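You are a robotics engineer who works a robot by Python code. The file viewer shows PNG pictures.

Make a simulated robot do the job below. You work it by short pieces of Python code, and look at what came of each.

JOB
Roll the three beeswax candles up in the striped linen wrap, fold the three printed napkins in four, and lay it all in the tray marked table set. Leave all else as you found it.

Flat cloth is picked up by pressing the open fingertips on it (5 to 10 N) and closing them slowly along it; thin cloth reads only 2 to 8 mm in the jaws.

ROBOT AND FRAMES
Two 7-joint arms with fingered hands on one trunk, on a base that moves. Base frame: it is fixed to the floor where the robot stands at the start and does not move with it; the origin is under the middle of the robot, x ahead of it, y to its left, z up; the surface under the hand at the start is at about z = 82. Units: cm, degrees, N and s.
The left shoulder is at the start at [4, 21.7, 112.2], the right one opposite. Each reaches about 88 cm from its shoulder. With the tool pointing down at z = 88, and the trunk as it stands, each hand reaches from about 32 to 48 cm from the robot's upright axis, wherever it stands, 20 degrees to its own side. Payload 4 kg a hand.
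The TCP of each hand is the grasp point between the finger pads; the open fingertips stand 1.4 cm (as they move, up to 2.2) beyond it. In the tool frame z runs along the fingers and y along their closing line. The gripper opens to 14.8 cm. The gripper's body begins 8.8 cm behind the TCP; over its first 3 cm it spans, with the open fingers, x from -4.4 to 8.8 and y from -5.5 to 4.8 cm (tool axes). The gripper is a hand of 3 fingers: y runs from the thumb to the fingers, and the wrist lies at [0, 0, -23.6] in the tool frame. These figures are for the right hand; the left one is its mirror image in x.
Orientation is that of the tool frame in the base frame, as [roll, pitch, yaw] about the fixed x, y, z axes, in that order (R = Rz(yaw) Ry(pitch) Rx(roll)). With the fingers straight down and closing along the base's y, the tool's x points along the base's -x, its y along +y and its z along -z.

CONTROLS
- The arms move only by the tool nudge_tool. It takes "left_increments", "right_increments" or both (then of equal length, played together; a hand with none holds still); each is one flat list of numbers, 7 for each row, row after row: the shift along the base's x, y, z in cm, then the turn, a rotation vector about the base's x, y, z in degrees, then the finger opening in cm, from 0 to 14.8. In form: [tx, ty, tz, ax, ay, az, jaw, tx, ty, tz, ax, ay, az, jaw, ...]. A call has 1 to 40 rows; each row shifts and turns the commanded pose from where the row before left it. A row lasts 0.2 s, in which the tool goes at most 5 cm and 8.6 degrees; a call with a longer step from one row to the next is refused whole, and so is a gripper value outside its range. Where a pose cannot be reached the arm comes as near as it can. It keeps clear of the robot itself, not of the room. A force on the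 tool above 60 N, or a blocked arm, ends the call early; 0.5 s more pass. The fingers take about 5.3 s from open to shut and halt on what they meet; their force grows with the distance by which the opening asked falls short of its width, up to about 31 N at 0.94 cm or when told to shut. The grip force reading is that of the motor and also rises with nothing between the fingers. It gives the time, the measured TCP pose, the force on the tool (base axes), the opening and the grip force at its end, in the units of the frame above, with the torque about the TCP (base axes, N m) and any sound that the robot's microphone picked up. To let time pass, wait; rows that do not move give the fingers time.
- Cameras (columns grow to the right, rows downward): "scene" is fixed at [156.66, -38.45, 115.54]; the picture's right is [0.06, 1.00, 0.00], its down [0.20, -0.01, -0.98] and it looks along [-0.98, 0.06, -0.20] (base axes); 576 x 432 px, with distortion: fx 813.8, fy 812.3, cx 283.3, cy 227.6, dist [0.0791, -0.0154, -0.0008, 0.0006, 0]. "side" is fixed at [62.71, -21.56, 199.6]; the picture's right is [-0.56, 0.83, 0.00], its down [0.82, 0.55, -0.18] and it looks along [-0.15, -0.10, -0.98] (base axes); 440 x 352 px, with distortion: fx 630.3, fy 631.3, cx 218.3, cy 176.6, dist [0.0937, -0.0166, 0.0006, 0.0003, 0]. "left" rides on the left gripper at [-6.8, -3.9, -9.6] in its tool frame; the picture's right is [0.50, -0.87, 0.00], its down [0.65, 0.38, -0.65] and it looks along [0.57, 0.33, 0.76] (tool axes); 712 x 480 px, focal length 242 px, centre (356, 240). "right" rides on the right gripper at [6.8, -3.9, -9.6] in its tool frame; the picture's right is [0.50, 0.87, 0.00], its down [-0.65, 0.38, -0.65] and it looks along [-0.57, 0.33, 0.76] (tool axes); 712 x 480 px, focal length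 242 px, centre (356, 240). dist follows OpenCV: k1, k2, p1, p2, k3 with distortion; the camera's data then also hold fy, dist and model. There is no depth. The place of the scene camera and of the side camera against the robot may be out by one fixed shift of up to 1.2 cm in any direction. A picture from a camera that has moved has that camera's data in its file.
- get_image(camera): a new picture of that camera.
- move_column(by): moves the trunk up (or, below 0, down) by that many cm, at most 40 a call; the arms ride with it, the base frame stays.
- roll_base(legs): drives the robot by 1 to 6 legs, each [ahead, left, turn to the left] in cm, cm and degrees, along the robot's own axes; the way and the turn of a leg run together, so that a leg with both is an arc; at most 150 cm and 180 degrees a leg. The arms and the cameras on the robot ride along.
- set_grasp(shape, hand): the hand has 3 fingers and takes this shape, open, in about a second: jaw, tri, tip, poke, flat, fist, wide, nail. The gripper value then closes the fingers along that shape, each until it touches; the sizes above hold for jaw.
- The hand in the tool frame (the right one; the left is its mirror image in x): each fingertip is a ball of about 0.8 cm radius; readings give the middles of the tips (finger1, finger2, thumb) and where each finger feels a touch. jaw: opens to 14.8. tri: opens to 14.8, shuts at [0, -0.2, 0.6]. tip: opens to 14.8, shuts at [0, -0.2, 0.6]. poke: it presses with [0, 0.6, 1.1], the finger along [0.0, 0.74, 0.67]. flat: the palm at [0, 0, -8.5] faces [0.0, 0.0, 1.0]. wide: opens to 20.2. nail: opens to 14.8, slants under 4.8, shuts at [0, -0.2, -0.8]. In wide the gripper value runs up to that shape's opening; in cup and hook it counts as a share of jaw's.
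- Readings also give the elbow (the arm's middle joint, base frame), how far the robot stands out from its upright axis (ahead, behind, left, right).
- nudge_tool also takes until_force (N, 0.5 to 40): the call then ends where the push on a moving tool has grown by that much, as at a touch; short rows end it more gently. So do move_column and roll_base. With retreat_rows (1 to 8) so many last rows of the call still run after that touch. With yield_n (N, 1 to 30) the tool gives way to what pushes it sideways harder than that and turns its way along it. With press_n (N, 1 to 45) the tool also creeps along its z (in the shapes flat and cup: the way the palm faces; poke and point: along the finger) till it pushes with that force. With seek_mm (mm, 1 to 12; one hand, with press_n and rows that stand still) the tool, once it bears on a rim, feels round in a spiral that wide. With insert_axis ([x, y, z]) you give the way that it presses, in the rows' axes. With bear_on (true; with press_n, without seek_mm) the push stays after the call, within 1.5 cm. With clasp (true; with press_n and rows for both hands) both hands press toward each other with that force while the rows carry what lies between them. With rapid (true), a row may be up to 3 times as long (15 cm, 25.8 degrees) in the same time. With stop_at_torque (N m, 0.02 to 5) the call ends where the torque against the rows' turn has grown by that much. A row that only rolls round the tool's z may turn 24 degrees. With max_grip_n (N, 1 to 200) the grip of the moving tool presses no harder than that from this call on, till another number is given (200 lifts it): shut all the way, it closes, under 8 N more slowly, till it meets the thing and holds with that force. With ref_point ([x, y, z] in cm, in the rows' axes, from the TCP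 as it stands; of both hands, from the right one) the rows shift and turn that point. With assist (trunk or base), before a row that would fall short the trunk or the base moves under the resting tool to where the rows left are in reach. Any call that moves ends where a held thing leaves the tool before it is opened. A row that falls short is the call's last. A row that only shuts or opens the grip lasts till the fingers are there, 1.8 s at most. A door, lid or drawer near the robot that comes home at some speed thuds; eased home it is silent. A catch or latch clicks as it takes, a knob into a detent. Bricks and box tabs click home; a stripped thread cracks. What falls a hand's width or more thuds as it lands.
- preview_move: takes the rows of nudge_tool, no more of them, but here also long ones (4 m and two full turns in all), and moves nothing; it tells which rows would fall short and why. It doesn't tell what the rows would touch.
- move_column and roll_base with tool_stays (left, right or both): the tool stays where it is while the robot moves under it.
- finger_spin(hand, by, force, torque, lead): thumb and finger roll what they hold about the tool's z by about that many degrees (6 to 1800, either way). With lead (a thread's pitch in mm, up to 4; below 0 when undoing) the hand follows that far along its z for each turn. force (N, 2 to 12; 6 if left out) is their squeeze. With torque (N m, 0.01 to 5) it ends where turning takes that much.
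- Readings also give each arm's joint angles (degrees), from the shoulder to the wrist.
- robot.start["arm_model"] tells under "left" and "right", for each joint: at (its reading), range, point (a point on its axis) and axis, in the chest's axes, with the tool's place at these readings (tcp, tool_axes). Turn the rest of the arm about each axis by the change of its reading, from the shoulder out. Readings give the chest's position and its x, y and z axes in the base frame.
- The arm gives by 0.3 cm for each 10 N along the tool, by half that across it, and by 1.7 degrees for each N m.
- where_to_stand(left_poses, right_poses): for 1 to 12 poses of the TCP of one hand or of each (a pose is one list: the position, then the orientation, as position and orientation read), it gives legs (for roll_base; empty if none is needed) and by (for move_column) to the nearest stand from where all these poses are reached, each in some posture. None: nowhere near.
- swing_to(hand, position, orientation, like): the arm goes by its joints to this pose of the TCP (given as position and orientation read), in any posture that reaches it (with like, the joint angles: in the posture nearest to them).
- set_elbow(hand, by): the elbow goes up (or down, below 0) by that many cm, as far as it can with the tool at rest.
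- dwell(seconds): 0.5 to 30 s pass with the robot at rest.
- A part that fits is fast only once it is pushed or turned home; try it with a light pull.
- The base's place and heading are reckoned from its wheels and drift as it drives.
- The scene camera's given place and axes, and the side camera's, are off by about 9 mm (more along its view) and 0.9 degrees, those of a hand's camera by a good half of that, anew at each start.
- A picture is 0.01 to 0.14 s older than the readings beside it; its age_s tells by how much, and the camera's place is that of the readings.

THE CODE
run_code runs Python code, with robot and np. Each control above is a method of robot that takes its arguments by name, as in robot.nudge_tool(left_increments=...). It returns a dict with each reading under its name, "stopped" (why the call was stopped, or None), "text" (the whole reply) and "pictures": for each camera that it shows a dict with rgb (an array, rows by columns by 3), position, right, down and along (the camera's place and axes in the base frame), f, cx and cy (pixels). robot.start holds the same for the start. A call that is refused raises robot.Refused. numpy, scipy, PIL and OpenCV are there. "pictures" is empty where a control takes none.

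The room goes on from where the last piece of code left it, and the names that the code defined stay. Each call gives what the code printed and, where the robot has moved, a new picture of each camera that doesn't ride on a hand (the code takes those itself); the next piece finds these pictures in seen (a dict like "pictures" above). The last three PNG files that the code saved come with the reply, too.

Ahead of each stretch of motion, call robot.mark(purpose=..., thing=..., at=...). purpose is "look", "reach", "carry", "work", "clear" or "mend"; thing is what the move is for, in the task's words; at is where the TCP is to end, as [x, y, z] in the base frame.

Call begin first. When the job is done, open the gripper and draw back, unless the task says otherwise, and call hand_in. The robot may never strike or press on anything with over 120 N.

Request:
begin()

```text
The code runs in /workdir/runs/start0.
t: 0.0
left_position: [51.17, -7.46, 95.78]
left_orientation: [180.0, 0.0, -179.9]
left_contact_force: [0.0, 0.0, 0.0]
left_ft_torque: [0.0, 0.0, 0.0]
left_width: 14.8
left_grasp_force: 0.1
left_shape: jaw
left_fingertips: [[-7.1, 4.03, 0.58], [7.09, 4.08, 0.59], [0.01, -8.23, 0.59]]
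left_joint angles: [103.8, -0.5, -97.8, 73.4, -107.6, 104.5, -50.4]
left_elbow: [39.5, 18.4, 120.5]
right_position: [37.94, -41.01, 102.73]
right_orientation: [179.9, -0.1, 179.9]
right_contact_force: [0.0, 0.0, 0.0]
right_ft_torque: [0.0, 0.0, 0.0]
right_width: 14.8
right_grasp_force: 0.1
right_shape: jaw
right_fingertips: [[7.07, 4.11, 0.61], [-7.18, 4.09, 0.61], [0.04, -8.23, 0.56]]
right_joint angles: [-12.5, 131.1, 6.7, 113.0, -77.5, 80.6, 90.3]
right_elbow: [12.2, -48.9, 135.3]
trunk travel left (down, up): [-29.2, 21.3]
robot x, y, heading: [0.2, 0.01, 0.2]
stands out: [61.0, 28.0, 28.0, 57.0]
chest position: [0.46, -0.23, 112.13]
chest axes: [[1.0, 0.0, -0.0041], [0.0, 1.0, 0.002], [0.0041, -0.002, 1.0]]
at 0 s; pictures: scene, side
```

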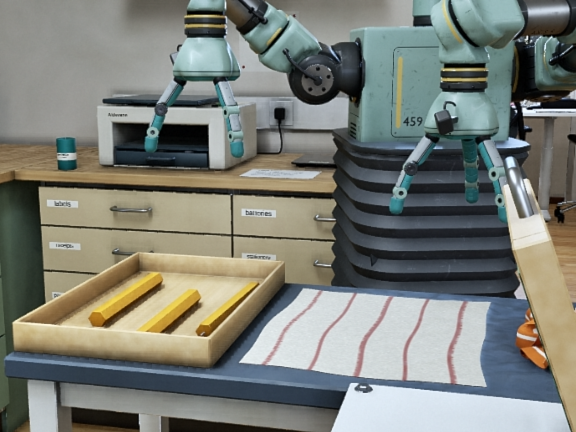

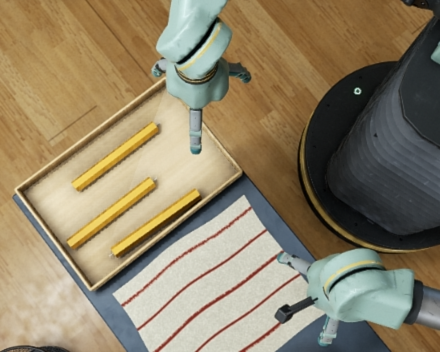

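```python
from PIL import Image
import numpy as np, cv2
print(robot.start.keys())
pics={}
for c in ['scene','side','left','right']:
    r=robot.get_image(camera=c)
    p=r['pictures'][c]; pics[c]=p
    print(c,{k:v for k,v in p.items() if k!='rgb'})
def save(p,name,s=2):
    im=Image.fromarray(p['rgb'] if isinstance(p,dict) else p); im=im.resize((int(im.width*s),int(im.height*s)),Image.LANCZOS); im.save(name)
save(pics['left'],'l.png'); save(pics['right'],'r.png'); save(pics['scene'],'sc.png',2.5)
print(robot.start['arm_model'])
```

```text
dict_keys(['stopped', 'text', 't', 'left_position', 'left_orientation', 'left_contact_force', 'left_ft_torque', 'left_width', 'left_grasp_force', 'left_shape', 'left_fingertips', 'left_joint angles', 'left_elbow', 'right_position', 'right_orientation', 'right_contact_force', 'right_ft_torque', 'right_width', 'right_grasp_force', 'right_shape', 'right_fingertips', 'right_joint angles', 'right_elbow', 'trunk travel left (down, up)', 'robot x, y, heading', 'stands out', 'chest position', 'chest axes', 'pictures', 'arm_model'])
scene {'position': array([156.66, -38.45, 115.54]), 'right': array([0.0588, 0.9983, 0.    ]), 'down': array([ 0.2039, -0.012 , -0.9789]), 'along': array([-0.9772,  0.0576, -0.2042]), 'f': 813.8, 'cx': 283.3, 'cy': 227.6, 'fy': 812.3, 'dist': array([ 0.0791, -0.0154, -0.0008,  0.0006,  0.    ]), 'model': 'radial', 'age_s': 0.101}
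side {'position': array([ 62.71, -21.56, 199.6 ]), 'right': array([-0.5563,  0.831 ,  0.    ]), 'down': array([ 0.8174,  0.5472, -0.1802]), 'along': array([-0.1498, -0.1003, -0.9836]), 'f': 630.3, 'cx': 218.3, 'cy': 176.6, 'fy': 631.3, 'dist': array([ 0.0937, -0.0166,  0.0006,  0.0003,  0.    ]), 'model': 'radial', 'age_s': 0.111}
left {'position': array([ 57.93, -11.32, 105.38]), 'right': array([-4.983e-01, -8.670e-01,  5.000e-04]), 'down': array([-0.6551,  0.3768,  0.655 ]), 'along': array([-0.5681,  0.326 , -0.7557]), 'f': 241.8, 'cx': 356.0, 'cy': 240.0, 'age_s': 0.102}
right {'position': array([ 31.17, -44.93, 112.34]), 'right': array([-0.4999,  0.8661,  0.0025]), 'down': array([0.6567, 0.3772, 0.6531]), 'along': array([ 0.5647,  0.3281, -0.7573]), 'f': 241.8, 'cx': 356.0, 'cy': 240.0, 'age_s': 0.096}
{'left': {'at': [103.77, -0.46, -97.78, 73.39, -107.56, 104.49, -50.36], 'range': [[-66.0, 170.0], [-23.0, 147.0], [-147.0, 147.0], [2.0, 144.0], [-164.0, 164.0], [-164.0, 164.0], [-172.0, 172.0]], 'point': [[3.54, 14.87, 0.07], [3.54, 21.89, 0.05], [14.17, 21.8, 2.7], [39.05, 18.63, 8.5], [44.51, 11.0, 8.8], [50.2, -6.97, 7.74], [50.24, -7.0, 2.24]], 'axis': [[0.0, -1.0, 0.002], [-0.242, 0.002, 0.9703], [-0.9702, 0.0075, -0.242], [0.2408, 0.1333, -0.9614], [-0.3015, 0.9518, 0.0565], [0.5479, 0.6693, 0.5018], [-0.0078, 0.0039, 1.0]], 'slides': [False, False, False, False, False, False, False], 'tcp': [50.38, -7.07, -15.83], 'tool_axes': [[-1.0, -0.001, -0.0078], [-0.0009, 1.0, -0.0039], [0.0078, -0.0039, -1.0]]}, 'right': {'at': [-12.49, 131.13, 6.67, 113.03, -77.5, 80.59, 90.26], 'range': [[-66.0, 170.0], [-23.0, 147.0], [-147.0, 147.0], [2.0, 144.0], [-164.0, 164.0], [-164.0, 164.0], [-172.0, 172.0]], 'point': [[3.54, -14.41, 0.13], [3.54, -21.43, 0.14], [5.07, -29.66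, 7.2], [11.62, -48.66, 23.3], [20.77, -47.41, 21.66], [36.93, -40.53, 14.72], [36.97, -40.55, 9.22]], 'axis': [[0.0, -1.0, 0.002], [-0.9772, 0.0004, 0.2123], [0.1397, -0.7519, 0.6444], [0.0454, 0.6549, 0.7543], [0.8557, 0.3641, -0.3676], [0.0007, 0.8647, -0.5024], [0.007, -0.0025, -1.0]], 'slides': [False, False, False, False, False, False, False], 'tcp': [37.1, -40.59, -8.85], 'tool_axes': [[-1.0, 0.0013, -0.007], [0.0013, 1.0, -0.0025], [0.007, -0.0025, -1.0]]}}
at 0 s; pictures: l.png, r.png, sc.png
```

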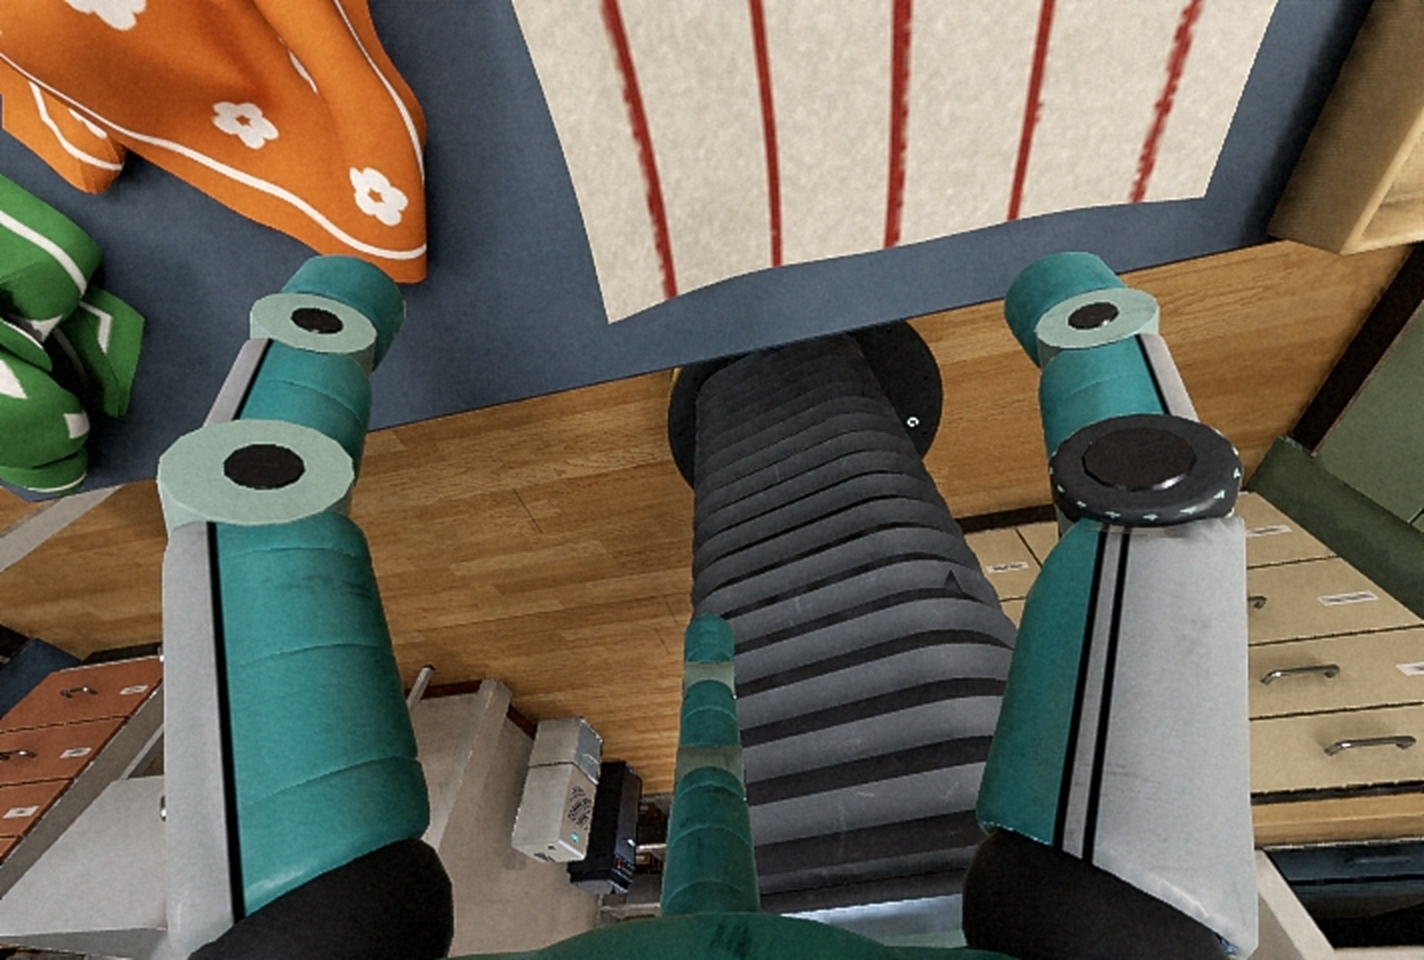

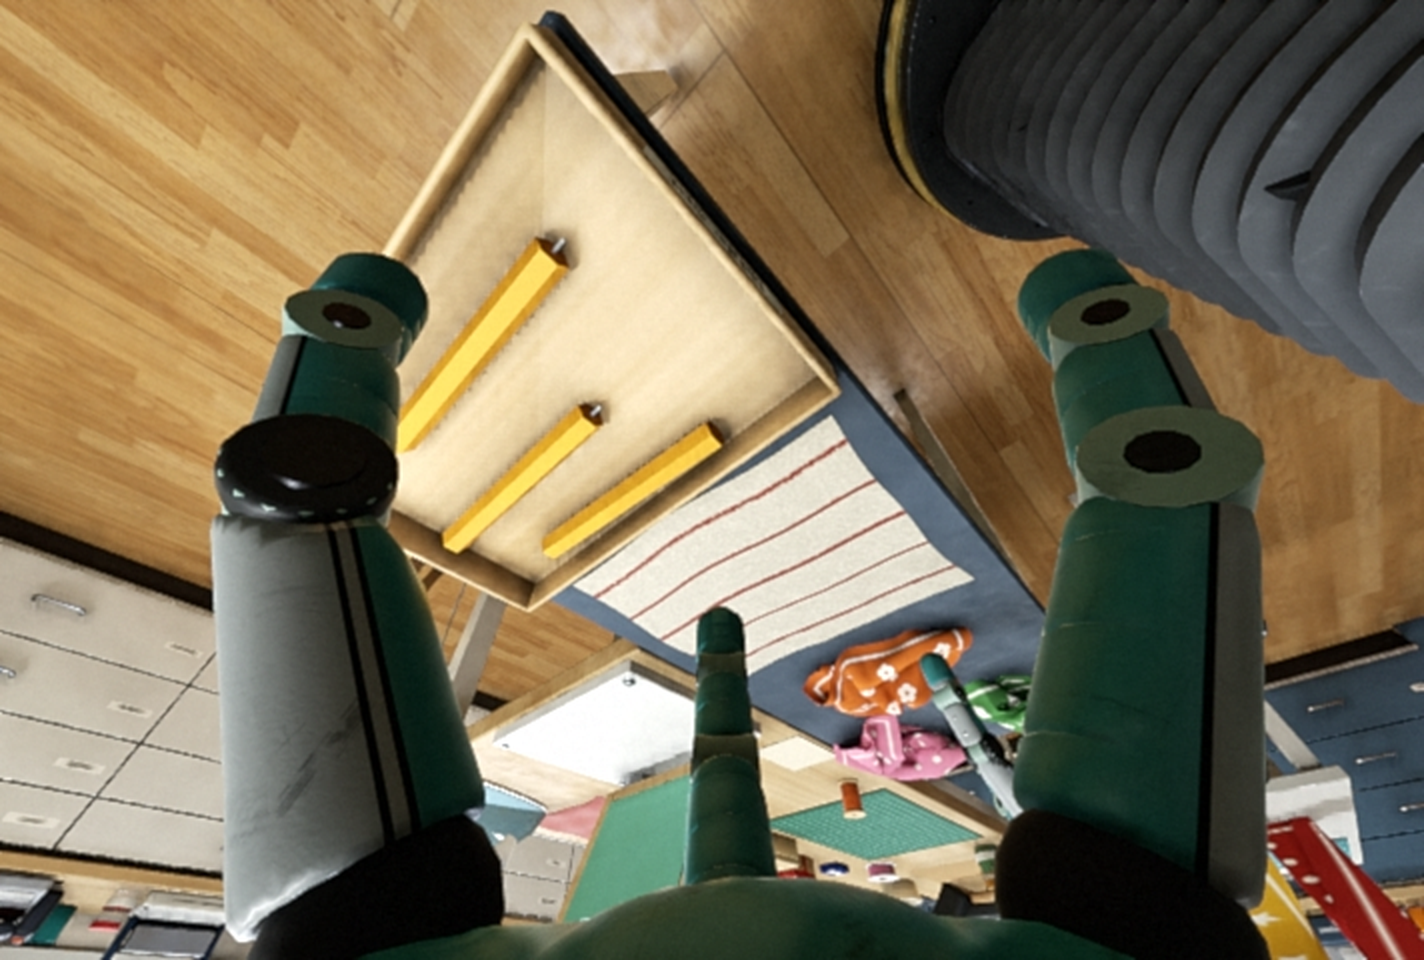

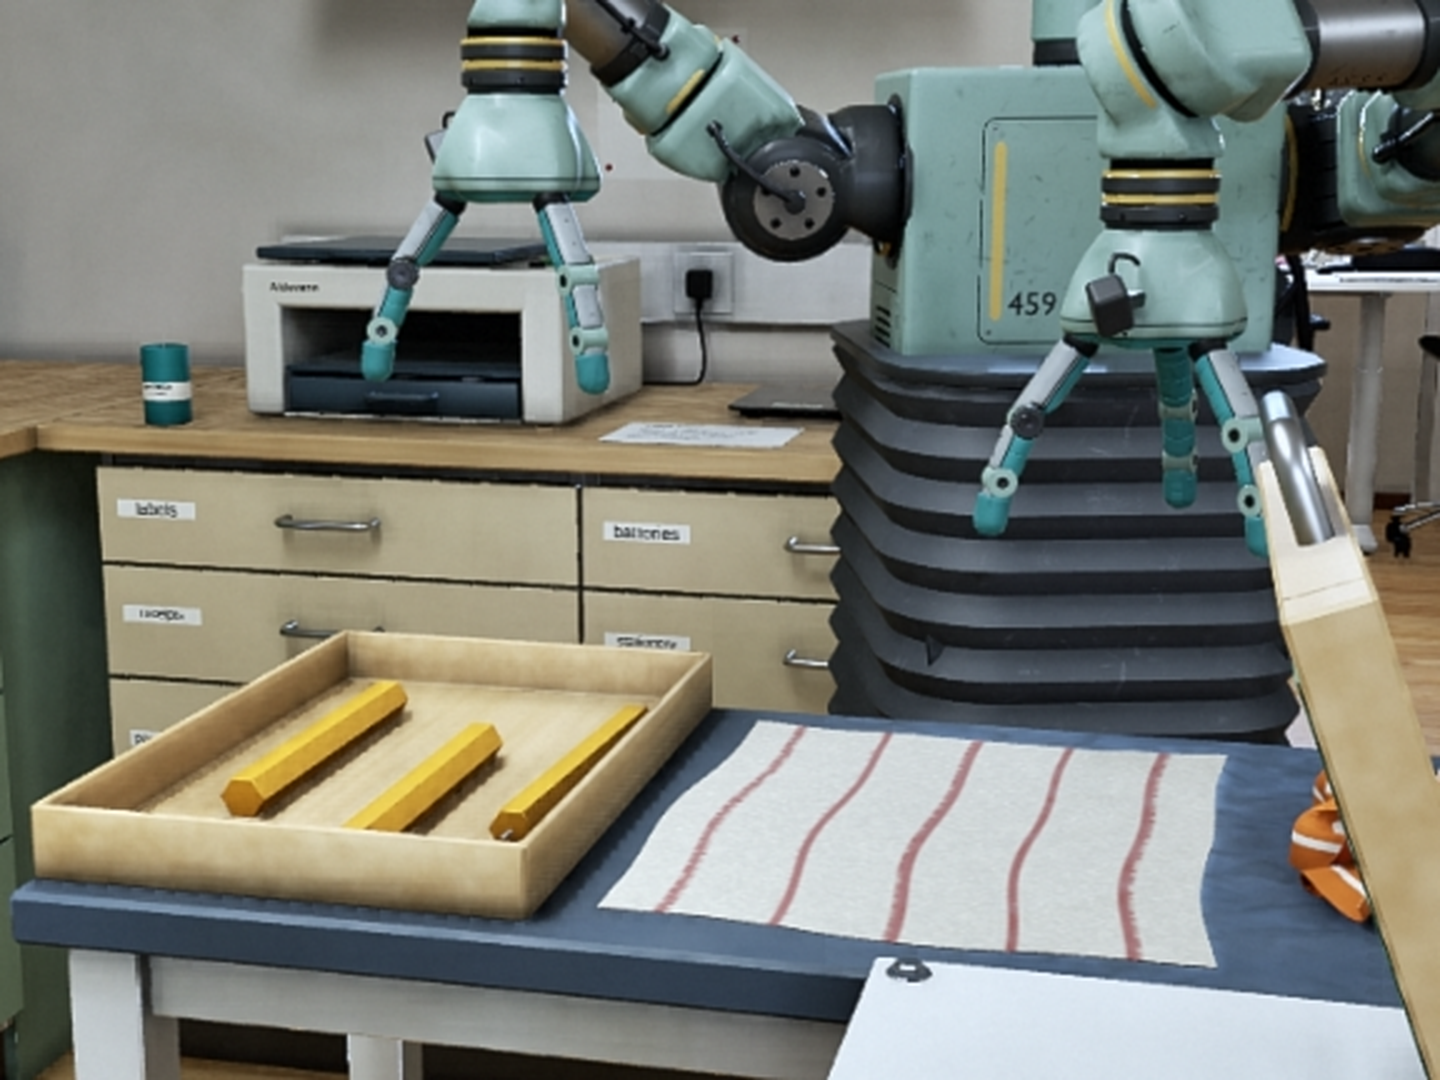

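```python
from scipy.spatial.transform import Rotation as Rot
from PIL import ImageDraw
def proj(p,P):
    P=np.asarray(P,float); d=P-p['position']
    x=d@p['right']; y=d@p['down']; z=d@p['along']
    z=np.where(z>1e-3,z,np.nan)
    x=x/z;y=y/z
    if 'dist' in p:
        k1,k2,p1,p2,k3=p['dist']; r2=x*x+y*y
        r2=np.where(r2>0.8,np.nan,r2)
        f=1+k1*r2+k2*r2**2+k3*r2**3
        x,y=x*f+2*p1*x*y+p2*(r2+2*x*x), y*f+p1*(r2+2*y*y)+2*p2*x*y
    return np.stack([p['cx']+p['f']*x,p['cy']+p.get('fy',p['f'])*y],-1)
def ray(p,u,v):
    x=(u-p['cx'])/p['f'];y=(v-p['cy'])/p.get('fy',p['f'])
    if 'dist' in p:
        K=np.array([[p['f'],0,p['cx']],[0,p['fy'],p['cy']],[0,0,1]])
        x,y=cv2.undistortPoints(np.array([[[u,v]]],float),K,p['dist'])[0,0]
    d=x*p['right']+y*p['down']+p['along']; return d/np.linalg.norm(d)
def bp(p,u,v,z=82):
    d=ray(p,u,v); return p['position']+d*(z-p['position'][2])/d[2]
def tri(obs):
    A=np.zeros((3,3));b=np.zeros(3)
    for p,u,v in obs:
        d=ray(p,u,v);M=np.eye(3)-np.outer(d,d);A+=M;b+=M@p['position']
    X=np.linalg.solve(A,b)
    return X,[round(float(np.linalg.norm(np.cross(X-p['position'],ray(p,u,v)))),2) for p,u,v in obs]
def ortho(p,xr,yr,z=82,s=10,grid=5,name=None):
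    # image up = +x, image left = +y
    xs=np.arange(xr[1],xr[0],-1/s); ys=np.arange(yr[1],yr[0],-1/s)
    X,Y=np.meshgrid(xs,ys,indexing='ij')
    uv=proj(p,np.stack([X,Y,np.full_like(X,z)],-1))
    uv=np.nan_to_num(uv,nan=-10).astype(np.float32)
    im=cv2.remap(np.ascontiguousarray(p['rgb']),uv[...,0],uv[...,1],cv2.INTER_CUBIC)
    if grid:
        ov=im.copy()
        for x in np.arange(np.ceil(xr[0]/grid)*grid,xr[1]+.01,grid):
            r=int(round((xr[1]-x)*s)); cv2.line(ov,(0,r),(im.shape[1],r),(0,255,255),1)
        for y in np.arange(np.ceil(yr[0]/grid)*grid,yr[1]+.01,grid):
            c=int(round((yr[1]-y)*s)); cv2.line(ov,(c,0),(c,im.shape[0]),(0,255,255),1)
        im=cv2.addWeighted(ov,0.35,im,0.65,0)
        for x in np.arange(np.ceil(xr[0]/grid)*grid,xr[1]+.01,grid):
            r=int(round((xr[1]-x)*s)); cv2.putText(im,'%d'%x,(2,r-2),0,0.42,(255,255,0),1,cv2.LINE_AA)
        for y in np.arange(np.ceil(yr[0]/grid)*grid,yr[1]+.01,grid):
            c=int(round((yr[1]-y)*s)); cv2.putText(im,'%d'%y,(c+2,12),0,0.42,(255,255,0),1,cv2.LINE_AA)
    if name: Image.fromarray(im).save(name)
    return im
ortho(pics['right'],(20,110),(-70,80),name='o1.png',s=10)
ortho(pics['side'],(20,90),(-70,20),name='o2.png',s=12)
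save(pics['right']['rgb'][280:480,330:712],'crop.png',4)
```

```text
at 0 s; pictures: o1.png, o2.png, crop.png
```

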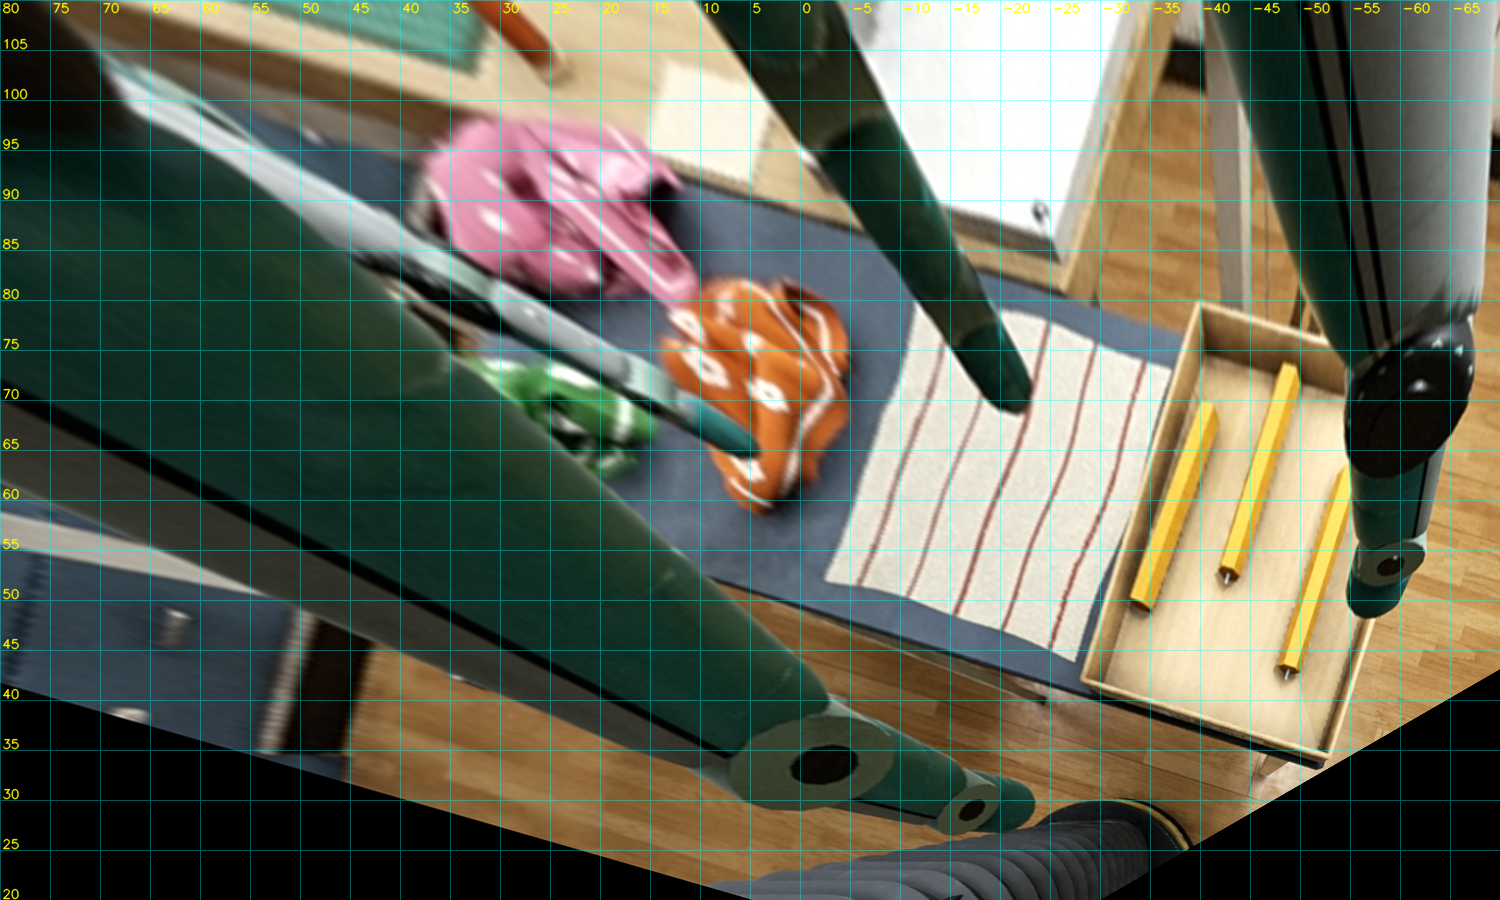

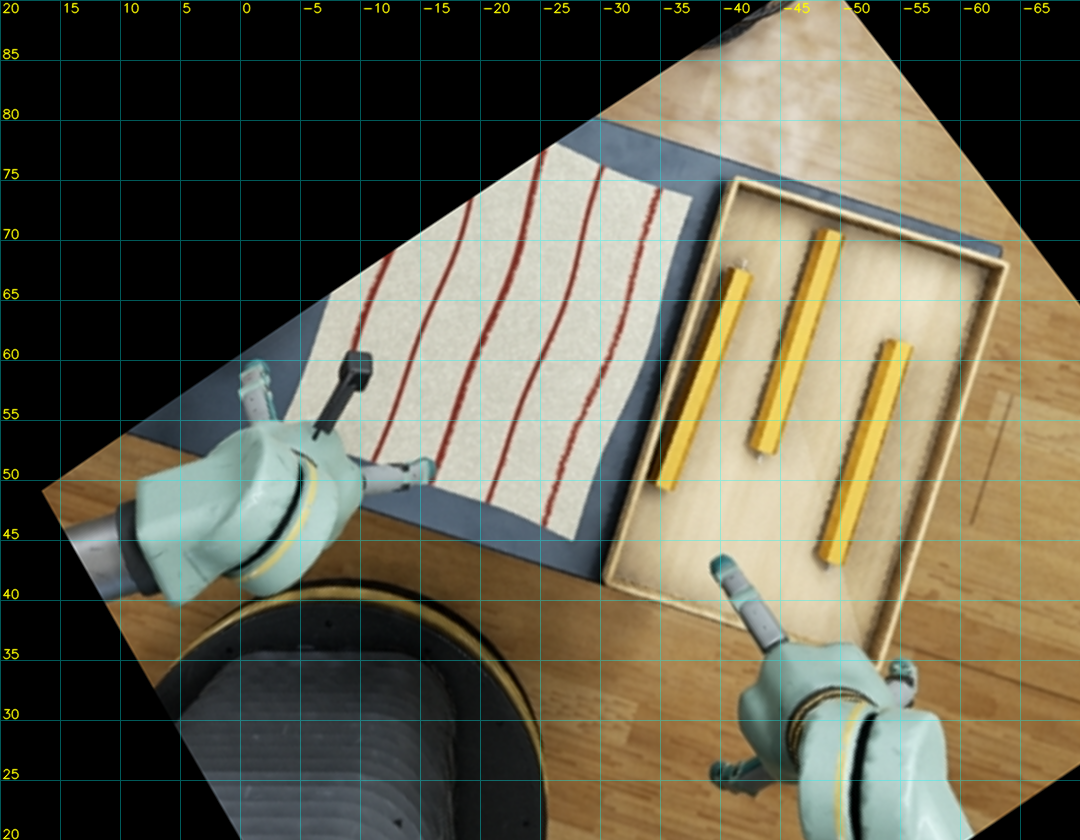

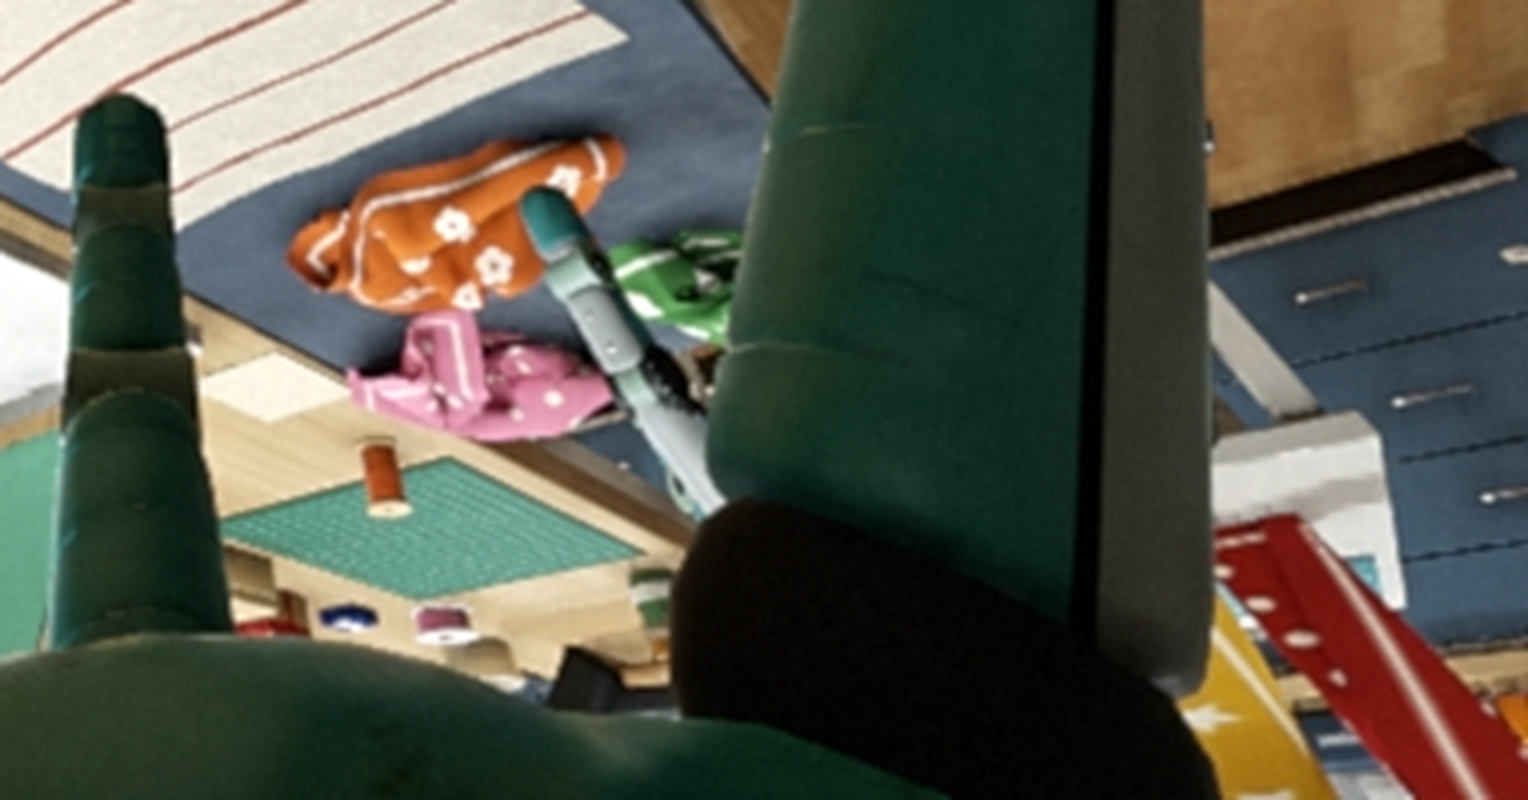

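```python
S={}
def upd(r):
    for k,v in r.items():
        if k not in('pictures','text'): S[k]=v
    return r
upd(robot.start)
def Rm(o): return Rot.from_euler('xyz',o,degrees=True)
def pose(h): return np.array(S[h+'_position'],float),Rm(S[h+'_orientation'])
CMD={h:list(pose(h)) for h in('left','right')}
def rows_to(p0,R0,p1,R1,jaw,n=None,step=4.5,ang=8.0,jaw0=None):
    d=np.array(p1,float)-p0; rv=(R1*R0.inv()).as_rotvec(degrees=True)
    if n is None: n=max(1,int(np.ceil(max(np.linalg.norm(d)/step,np.linalg.norm(rv)/ang))))
    return [list(d/n)+list(rv/n)+[jaw] for i in range(n)]
def flat(rows): return [float(x) for r in rows for x in r]
def brief(r,hands=('left','right')):
    print('t',r.get('t'),'stopped:',r.get('stopped'))
    for h in hands:
        print(' ',h,r.get(h+'_position'),r.get(h+'_orientation'),'F',r.get(h+'_contact_force'),'w',r.get(h+'_width'),'g',r.get(h+'_grasp_force'),'J',r.get(h+'_joint angles'))
def Rdown(yaw): return Rot.from_euler('z',yaw,degrees=True)*Rm([180,0,180])
p0,R0=pose('left')
rows=rows_to(p0,R0,[48,15,118],Rdown(-75),14.8)
print(robot.preview_move(left_increments=flat(rows))['text'])
save(pics['right']['rgb'][0:220,240:440],'crop.png',5)
```

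```text
every row is in reach
left fingertips at the last pose, as now bent (base frame): [[53.6, 9.4, 117.5], [50.0, 23.1, 117.5], [39.9, 13.0, 117.5]]
at 0 s; pictures: scene, side, crop.png
```

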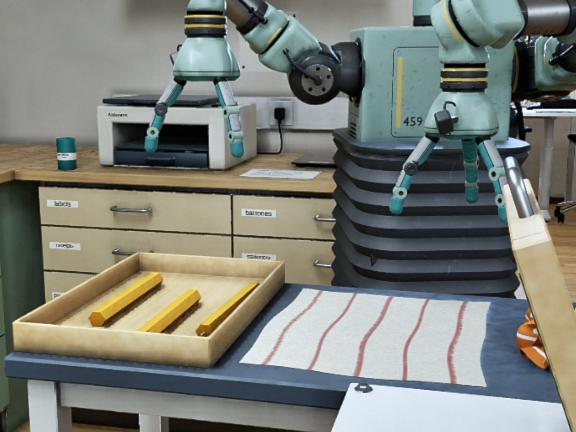

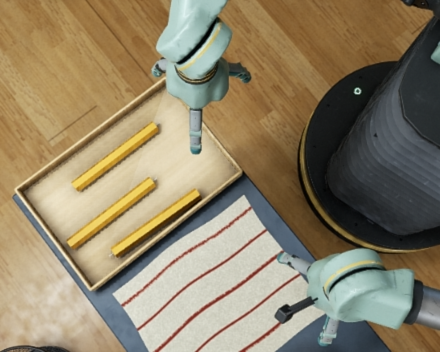

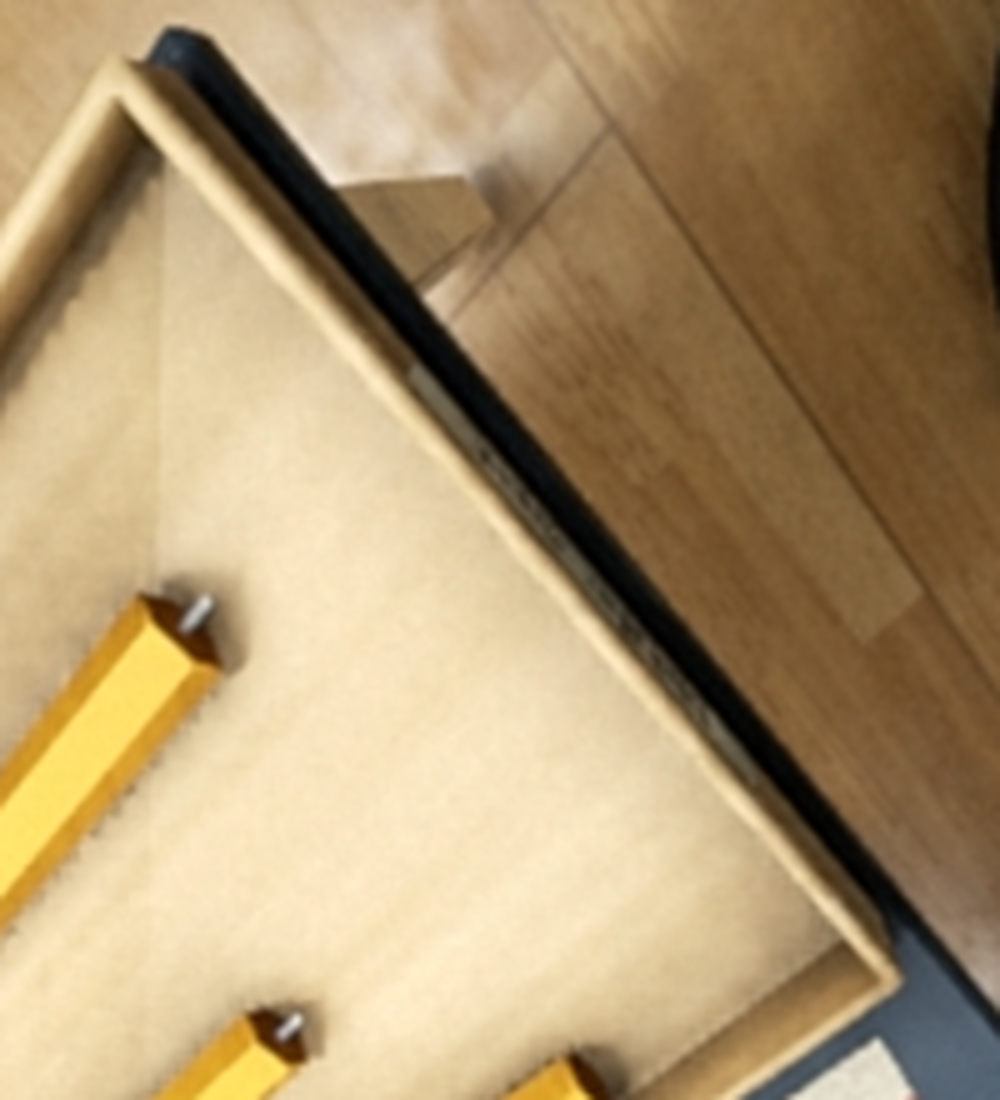

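```python
robot.mark(purpose='look',thing='printed napkins and the tray marked table set',at=[48,15,118])
r=upd(robot.nudge_tool(left_increments=flat(rows))); brief(r); print(r['text'])
print(r['pictures'].keys())
pl=robot.get_image(camera='left')['pictures']['left']; save(pl,'l.png')
ortho(pl,(30,130),(-40,110),name='o1.png',s=10)
pl1=pl
```

```text
t 2.6 stopped: None
  left [48.0, 15.04, 118.04] [-180.0, 0.1, 104.9] F [0.8, -1.2, 0.0] w 14.8 g 0.0 J [133.8, 26.3, -106.9, 81.3, -95.9, 124.3, -156.0]
  right [37.92, -41.01, 102.7] [179.8, -0.1, 179.9] F [0.6, -0.6, 0.7] w 14.8 g 0.1 J [-12.6, 131.0, 6.6, 112.8, -77.5, 80.6, 90.0]
t: 2.6
left_position: [48.0, 15.04, 118.04]
left_orientation: [-180.0, 0.1, 104.9]
left_contact_force: [0.8, -1.2, 0.0]
left_ft_torque: [0.2, 0.14, 0.0]
left_width: 14.8
left_grasp_force: 0.0
left_shape: jaw
left_fingertips: [[-7.1, 4.03, 0.58], [7.09, 4.08, 0.59], [0.01, -8.23, 0.59]]
left_joint angles: [133.8, 26.3, -106.9, 81.3, -95.9, 124.3, -156.0]
left_elbow: [29.2, 35.2, 135.1]
right_position: [37.92, -41.01, 102.7]
right_orientation: [179.8, -0.1, 179.9]
right_contact_force: [0.6, -0.6, 0.7]
right_ft_torque: [0.11, 0.09, 0.0]
right_width: 14.8
right_grasp_force: 0.1
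right_shape: jaw
right_fingertips: [[7.07, 4.11, 0.61], [-7.18, 4.09, 0.61], [0.04, -8.23, 0.56]]
right_joint angles: [-12.6, 131.0, 6.6, 112.8, -77.5, 80.6, 90.0]
right_elbow: [12.2, -49.0, 135.2]
left joints allow a turn about the tool's z of: [10.0, -340.0]
trunk travel left (down, up): [-29.2, 21.3]
robot x, y, heading: [0.2, 0.01, 0.2]
stands out: [55.0, 28.0, 43.0, 57.0]
chest position: [0.4, -0.12, 112.13]
chest axes: [[1.0, 0.0, -0.0036], [0.0, 1.0, 0.0011], [0.0036, -0.0011, 1.0]]
dict_keys([])
at 3 s; pictures: scene, side, l.png, o1.png
```

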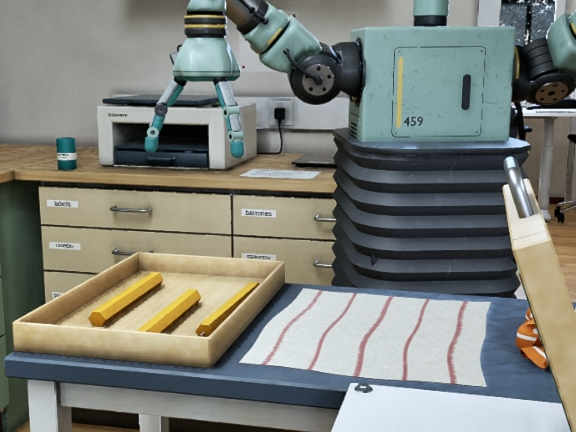

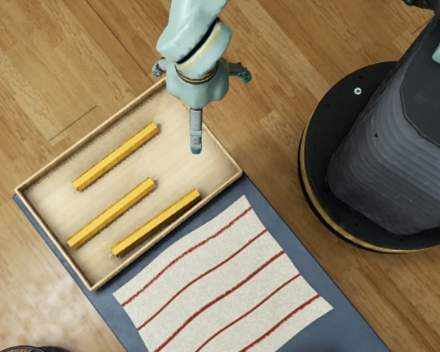

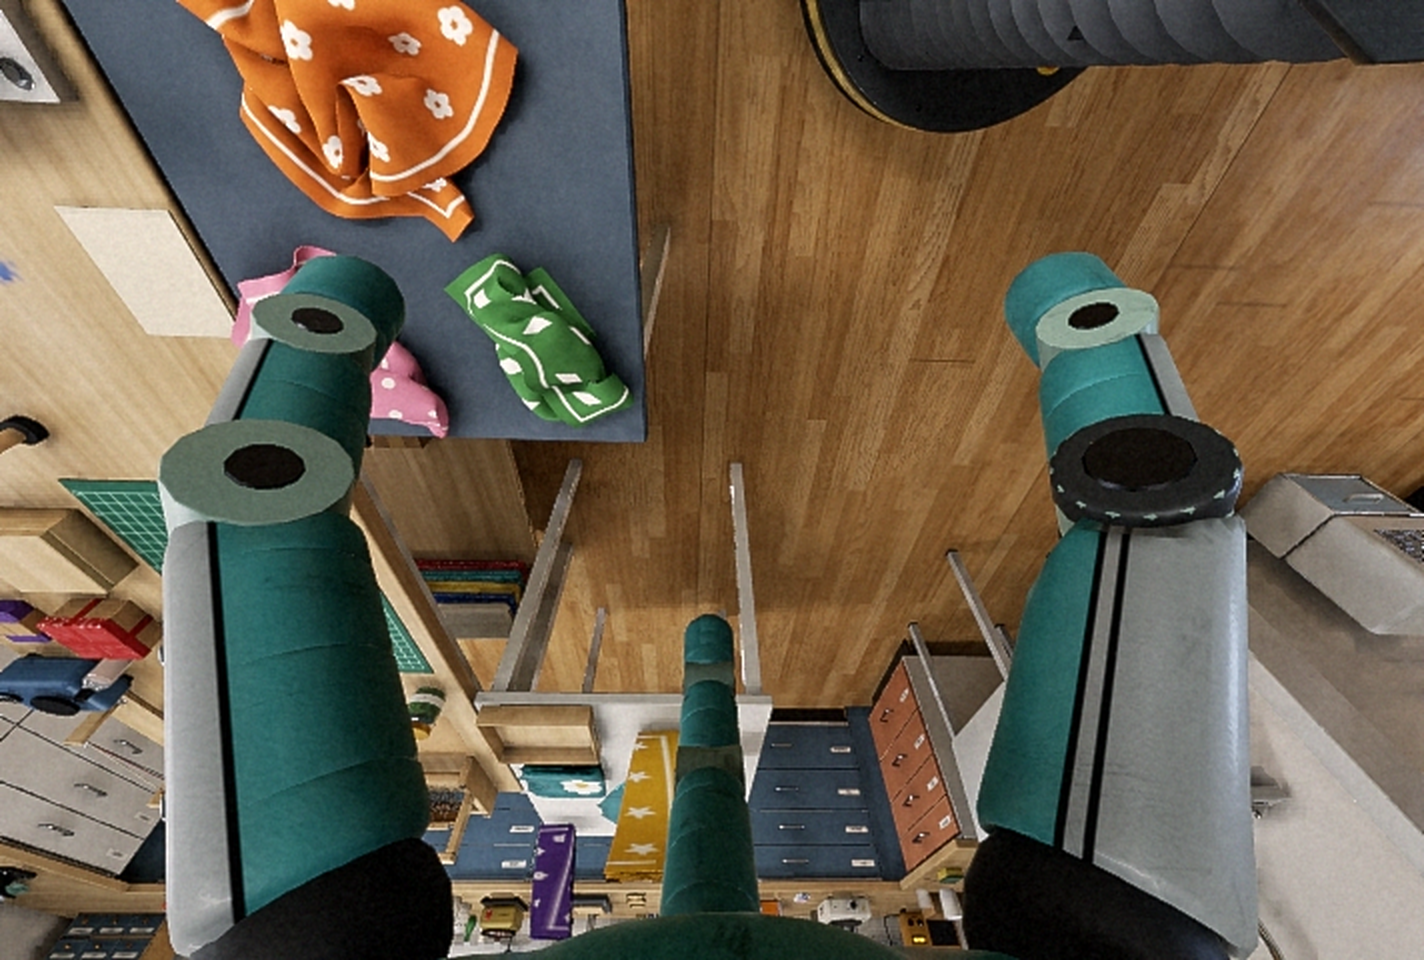

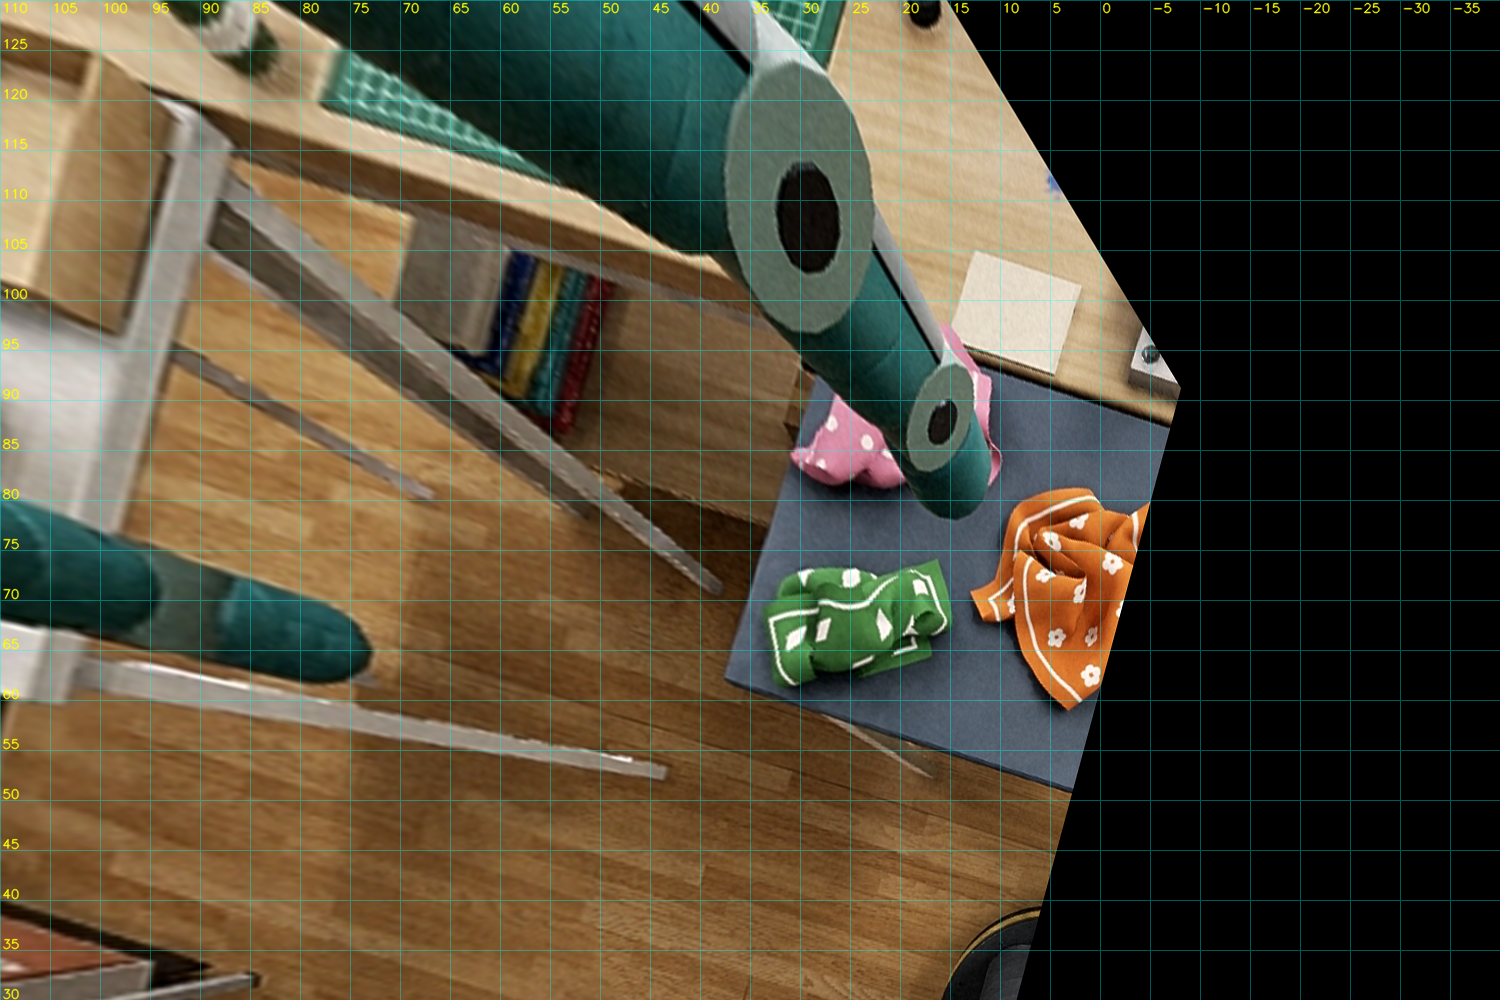

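```python
def avg(c,n=4):
    ps=[robot.get_image(camera=c)['pictures'][c] for i in range(n)]
    p=dict(ps[-1]); p['rgb']=np.mean([q['rgb'].astype(float) for q in ps],0).round().astype(np.uint8); return p
P0={c:avg(c) for c in ['scene','side','right']}
def crop(p,x0,y0,x1,y1,s,name,step=10):
    im=cv2.resize(np.ascontiguousarray(p['rgb'][y0:y1,x0:x1]),None,fx=s,fy=s,interpolation=cv2.INTER_CUBIC)
    if step:
        for x in range(-(-x0//step)*step,x1,step):
            c=int((x-x0+0.5)*s); cv2.line(im,(c,0),(c,6),(255,255,0),1)
            if x%(2*step)==0: cv2.putText(im,str(x),(c-12,18),0,0.4,(255,255,0),1,cv2.LINE_AA)
        for y in range(-(-y0//step)*step,y1,step):
            c=int((y-y0+0.5)*s); cv2.line(im,(0,c),(6,c),(255,255,0),1)
            if y%(2*step)==0: cv2.putText(im,str(y),(8,c+4),0,0.4,(255,255,0),1,cv2.LINE_AA)
    if name: Image.fromarray(im).save(name)
    return im
crop(P0['side'],0,50,360,352,4,'a.png'); crop(P0['scene'],0,230,576,432,3,'b.png'); crop(P0['right'],160,0,510,360,4,'c.png')
```

```text
at 3 s; pictures: a.png, b.png, c.png
```

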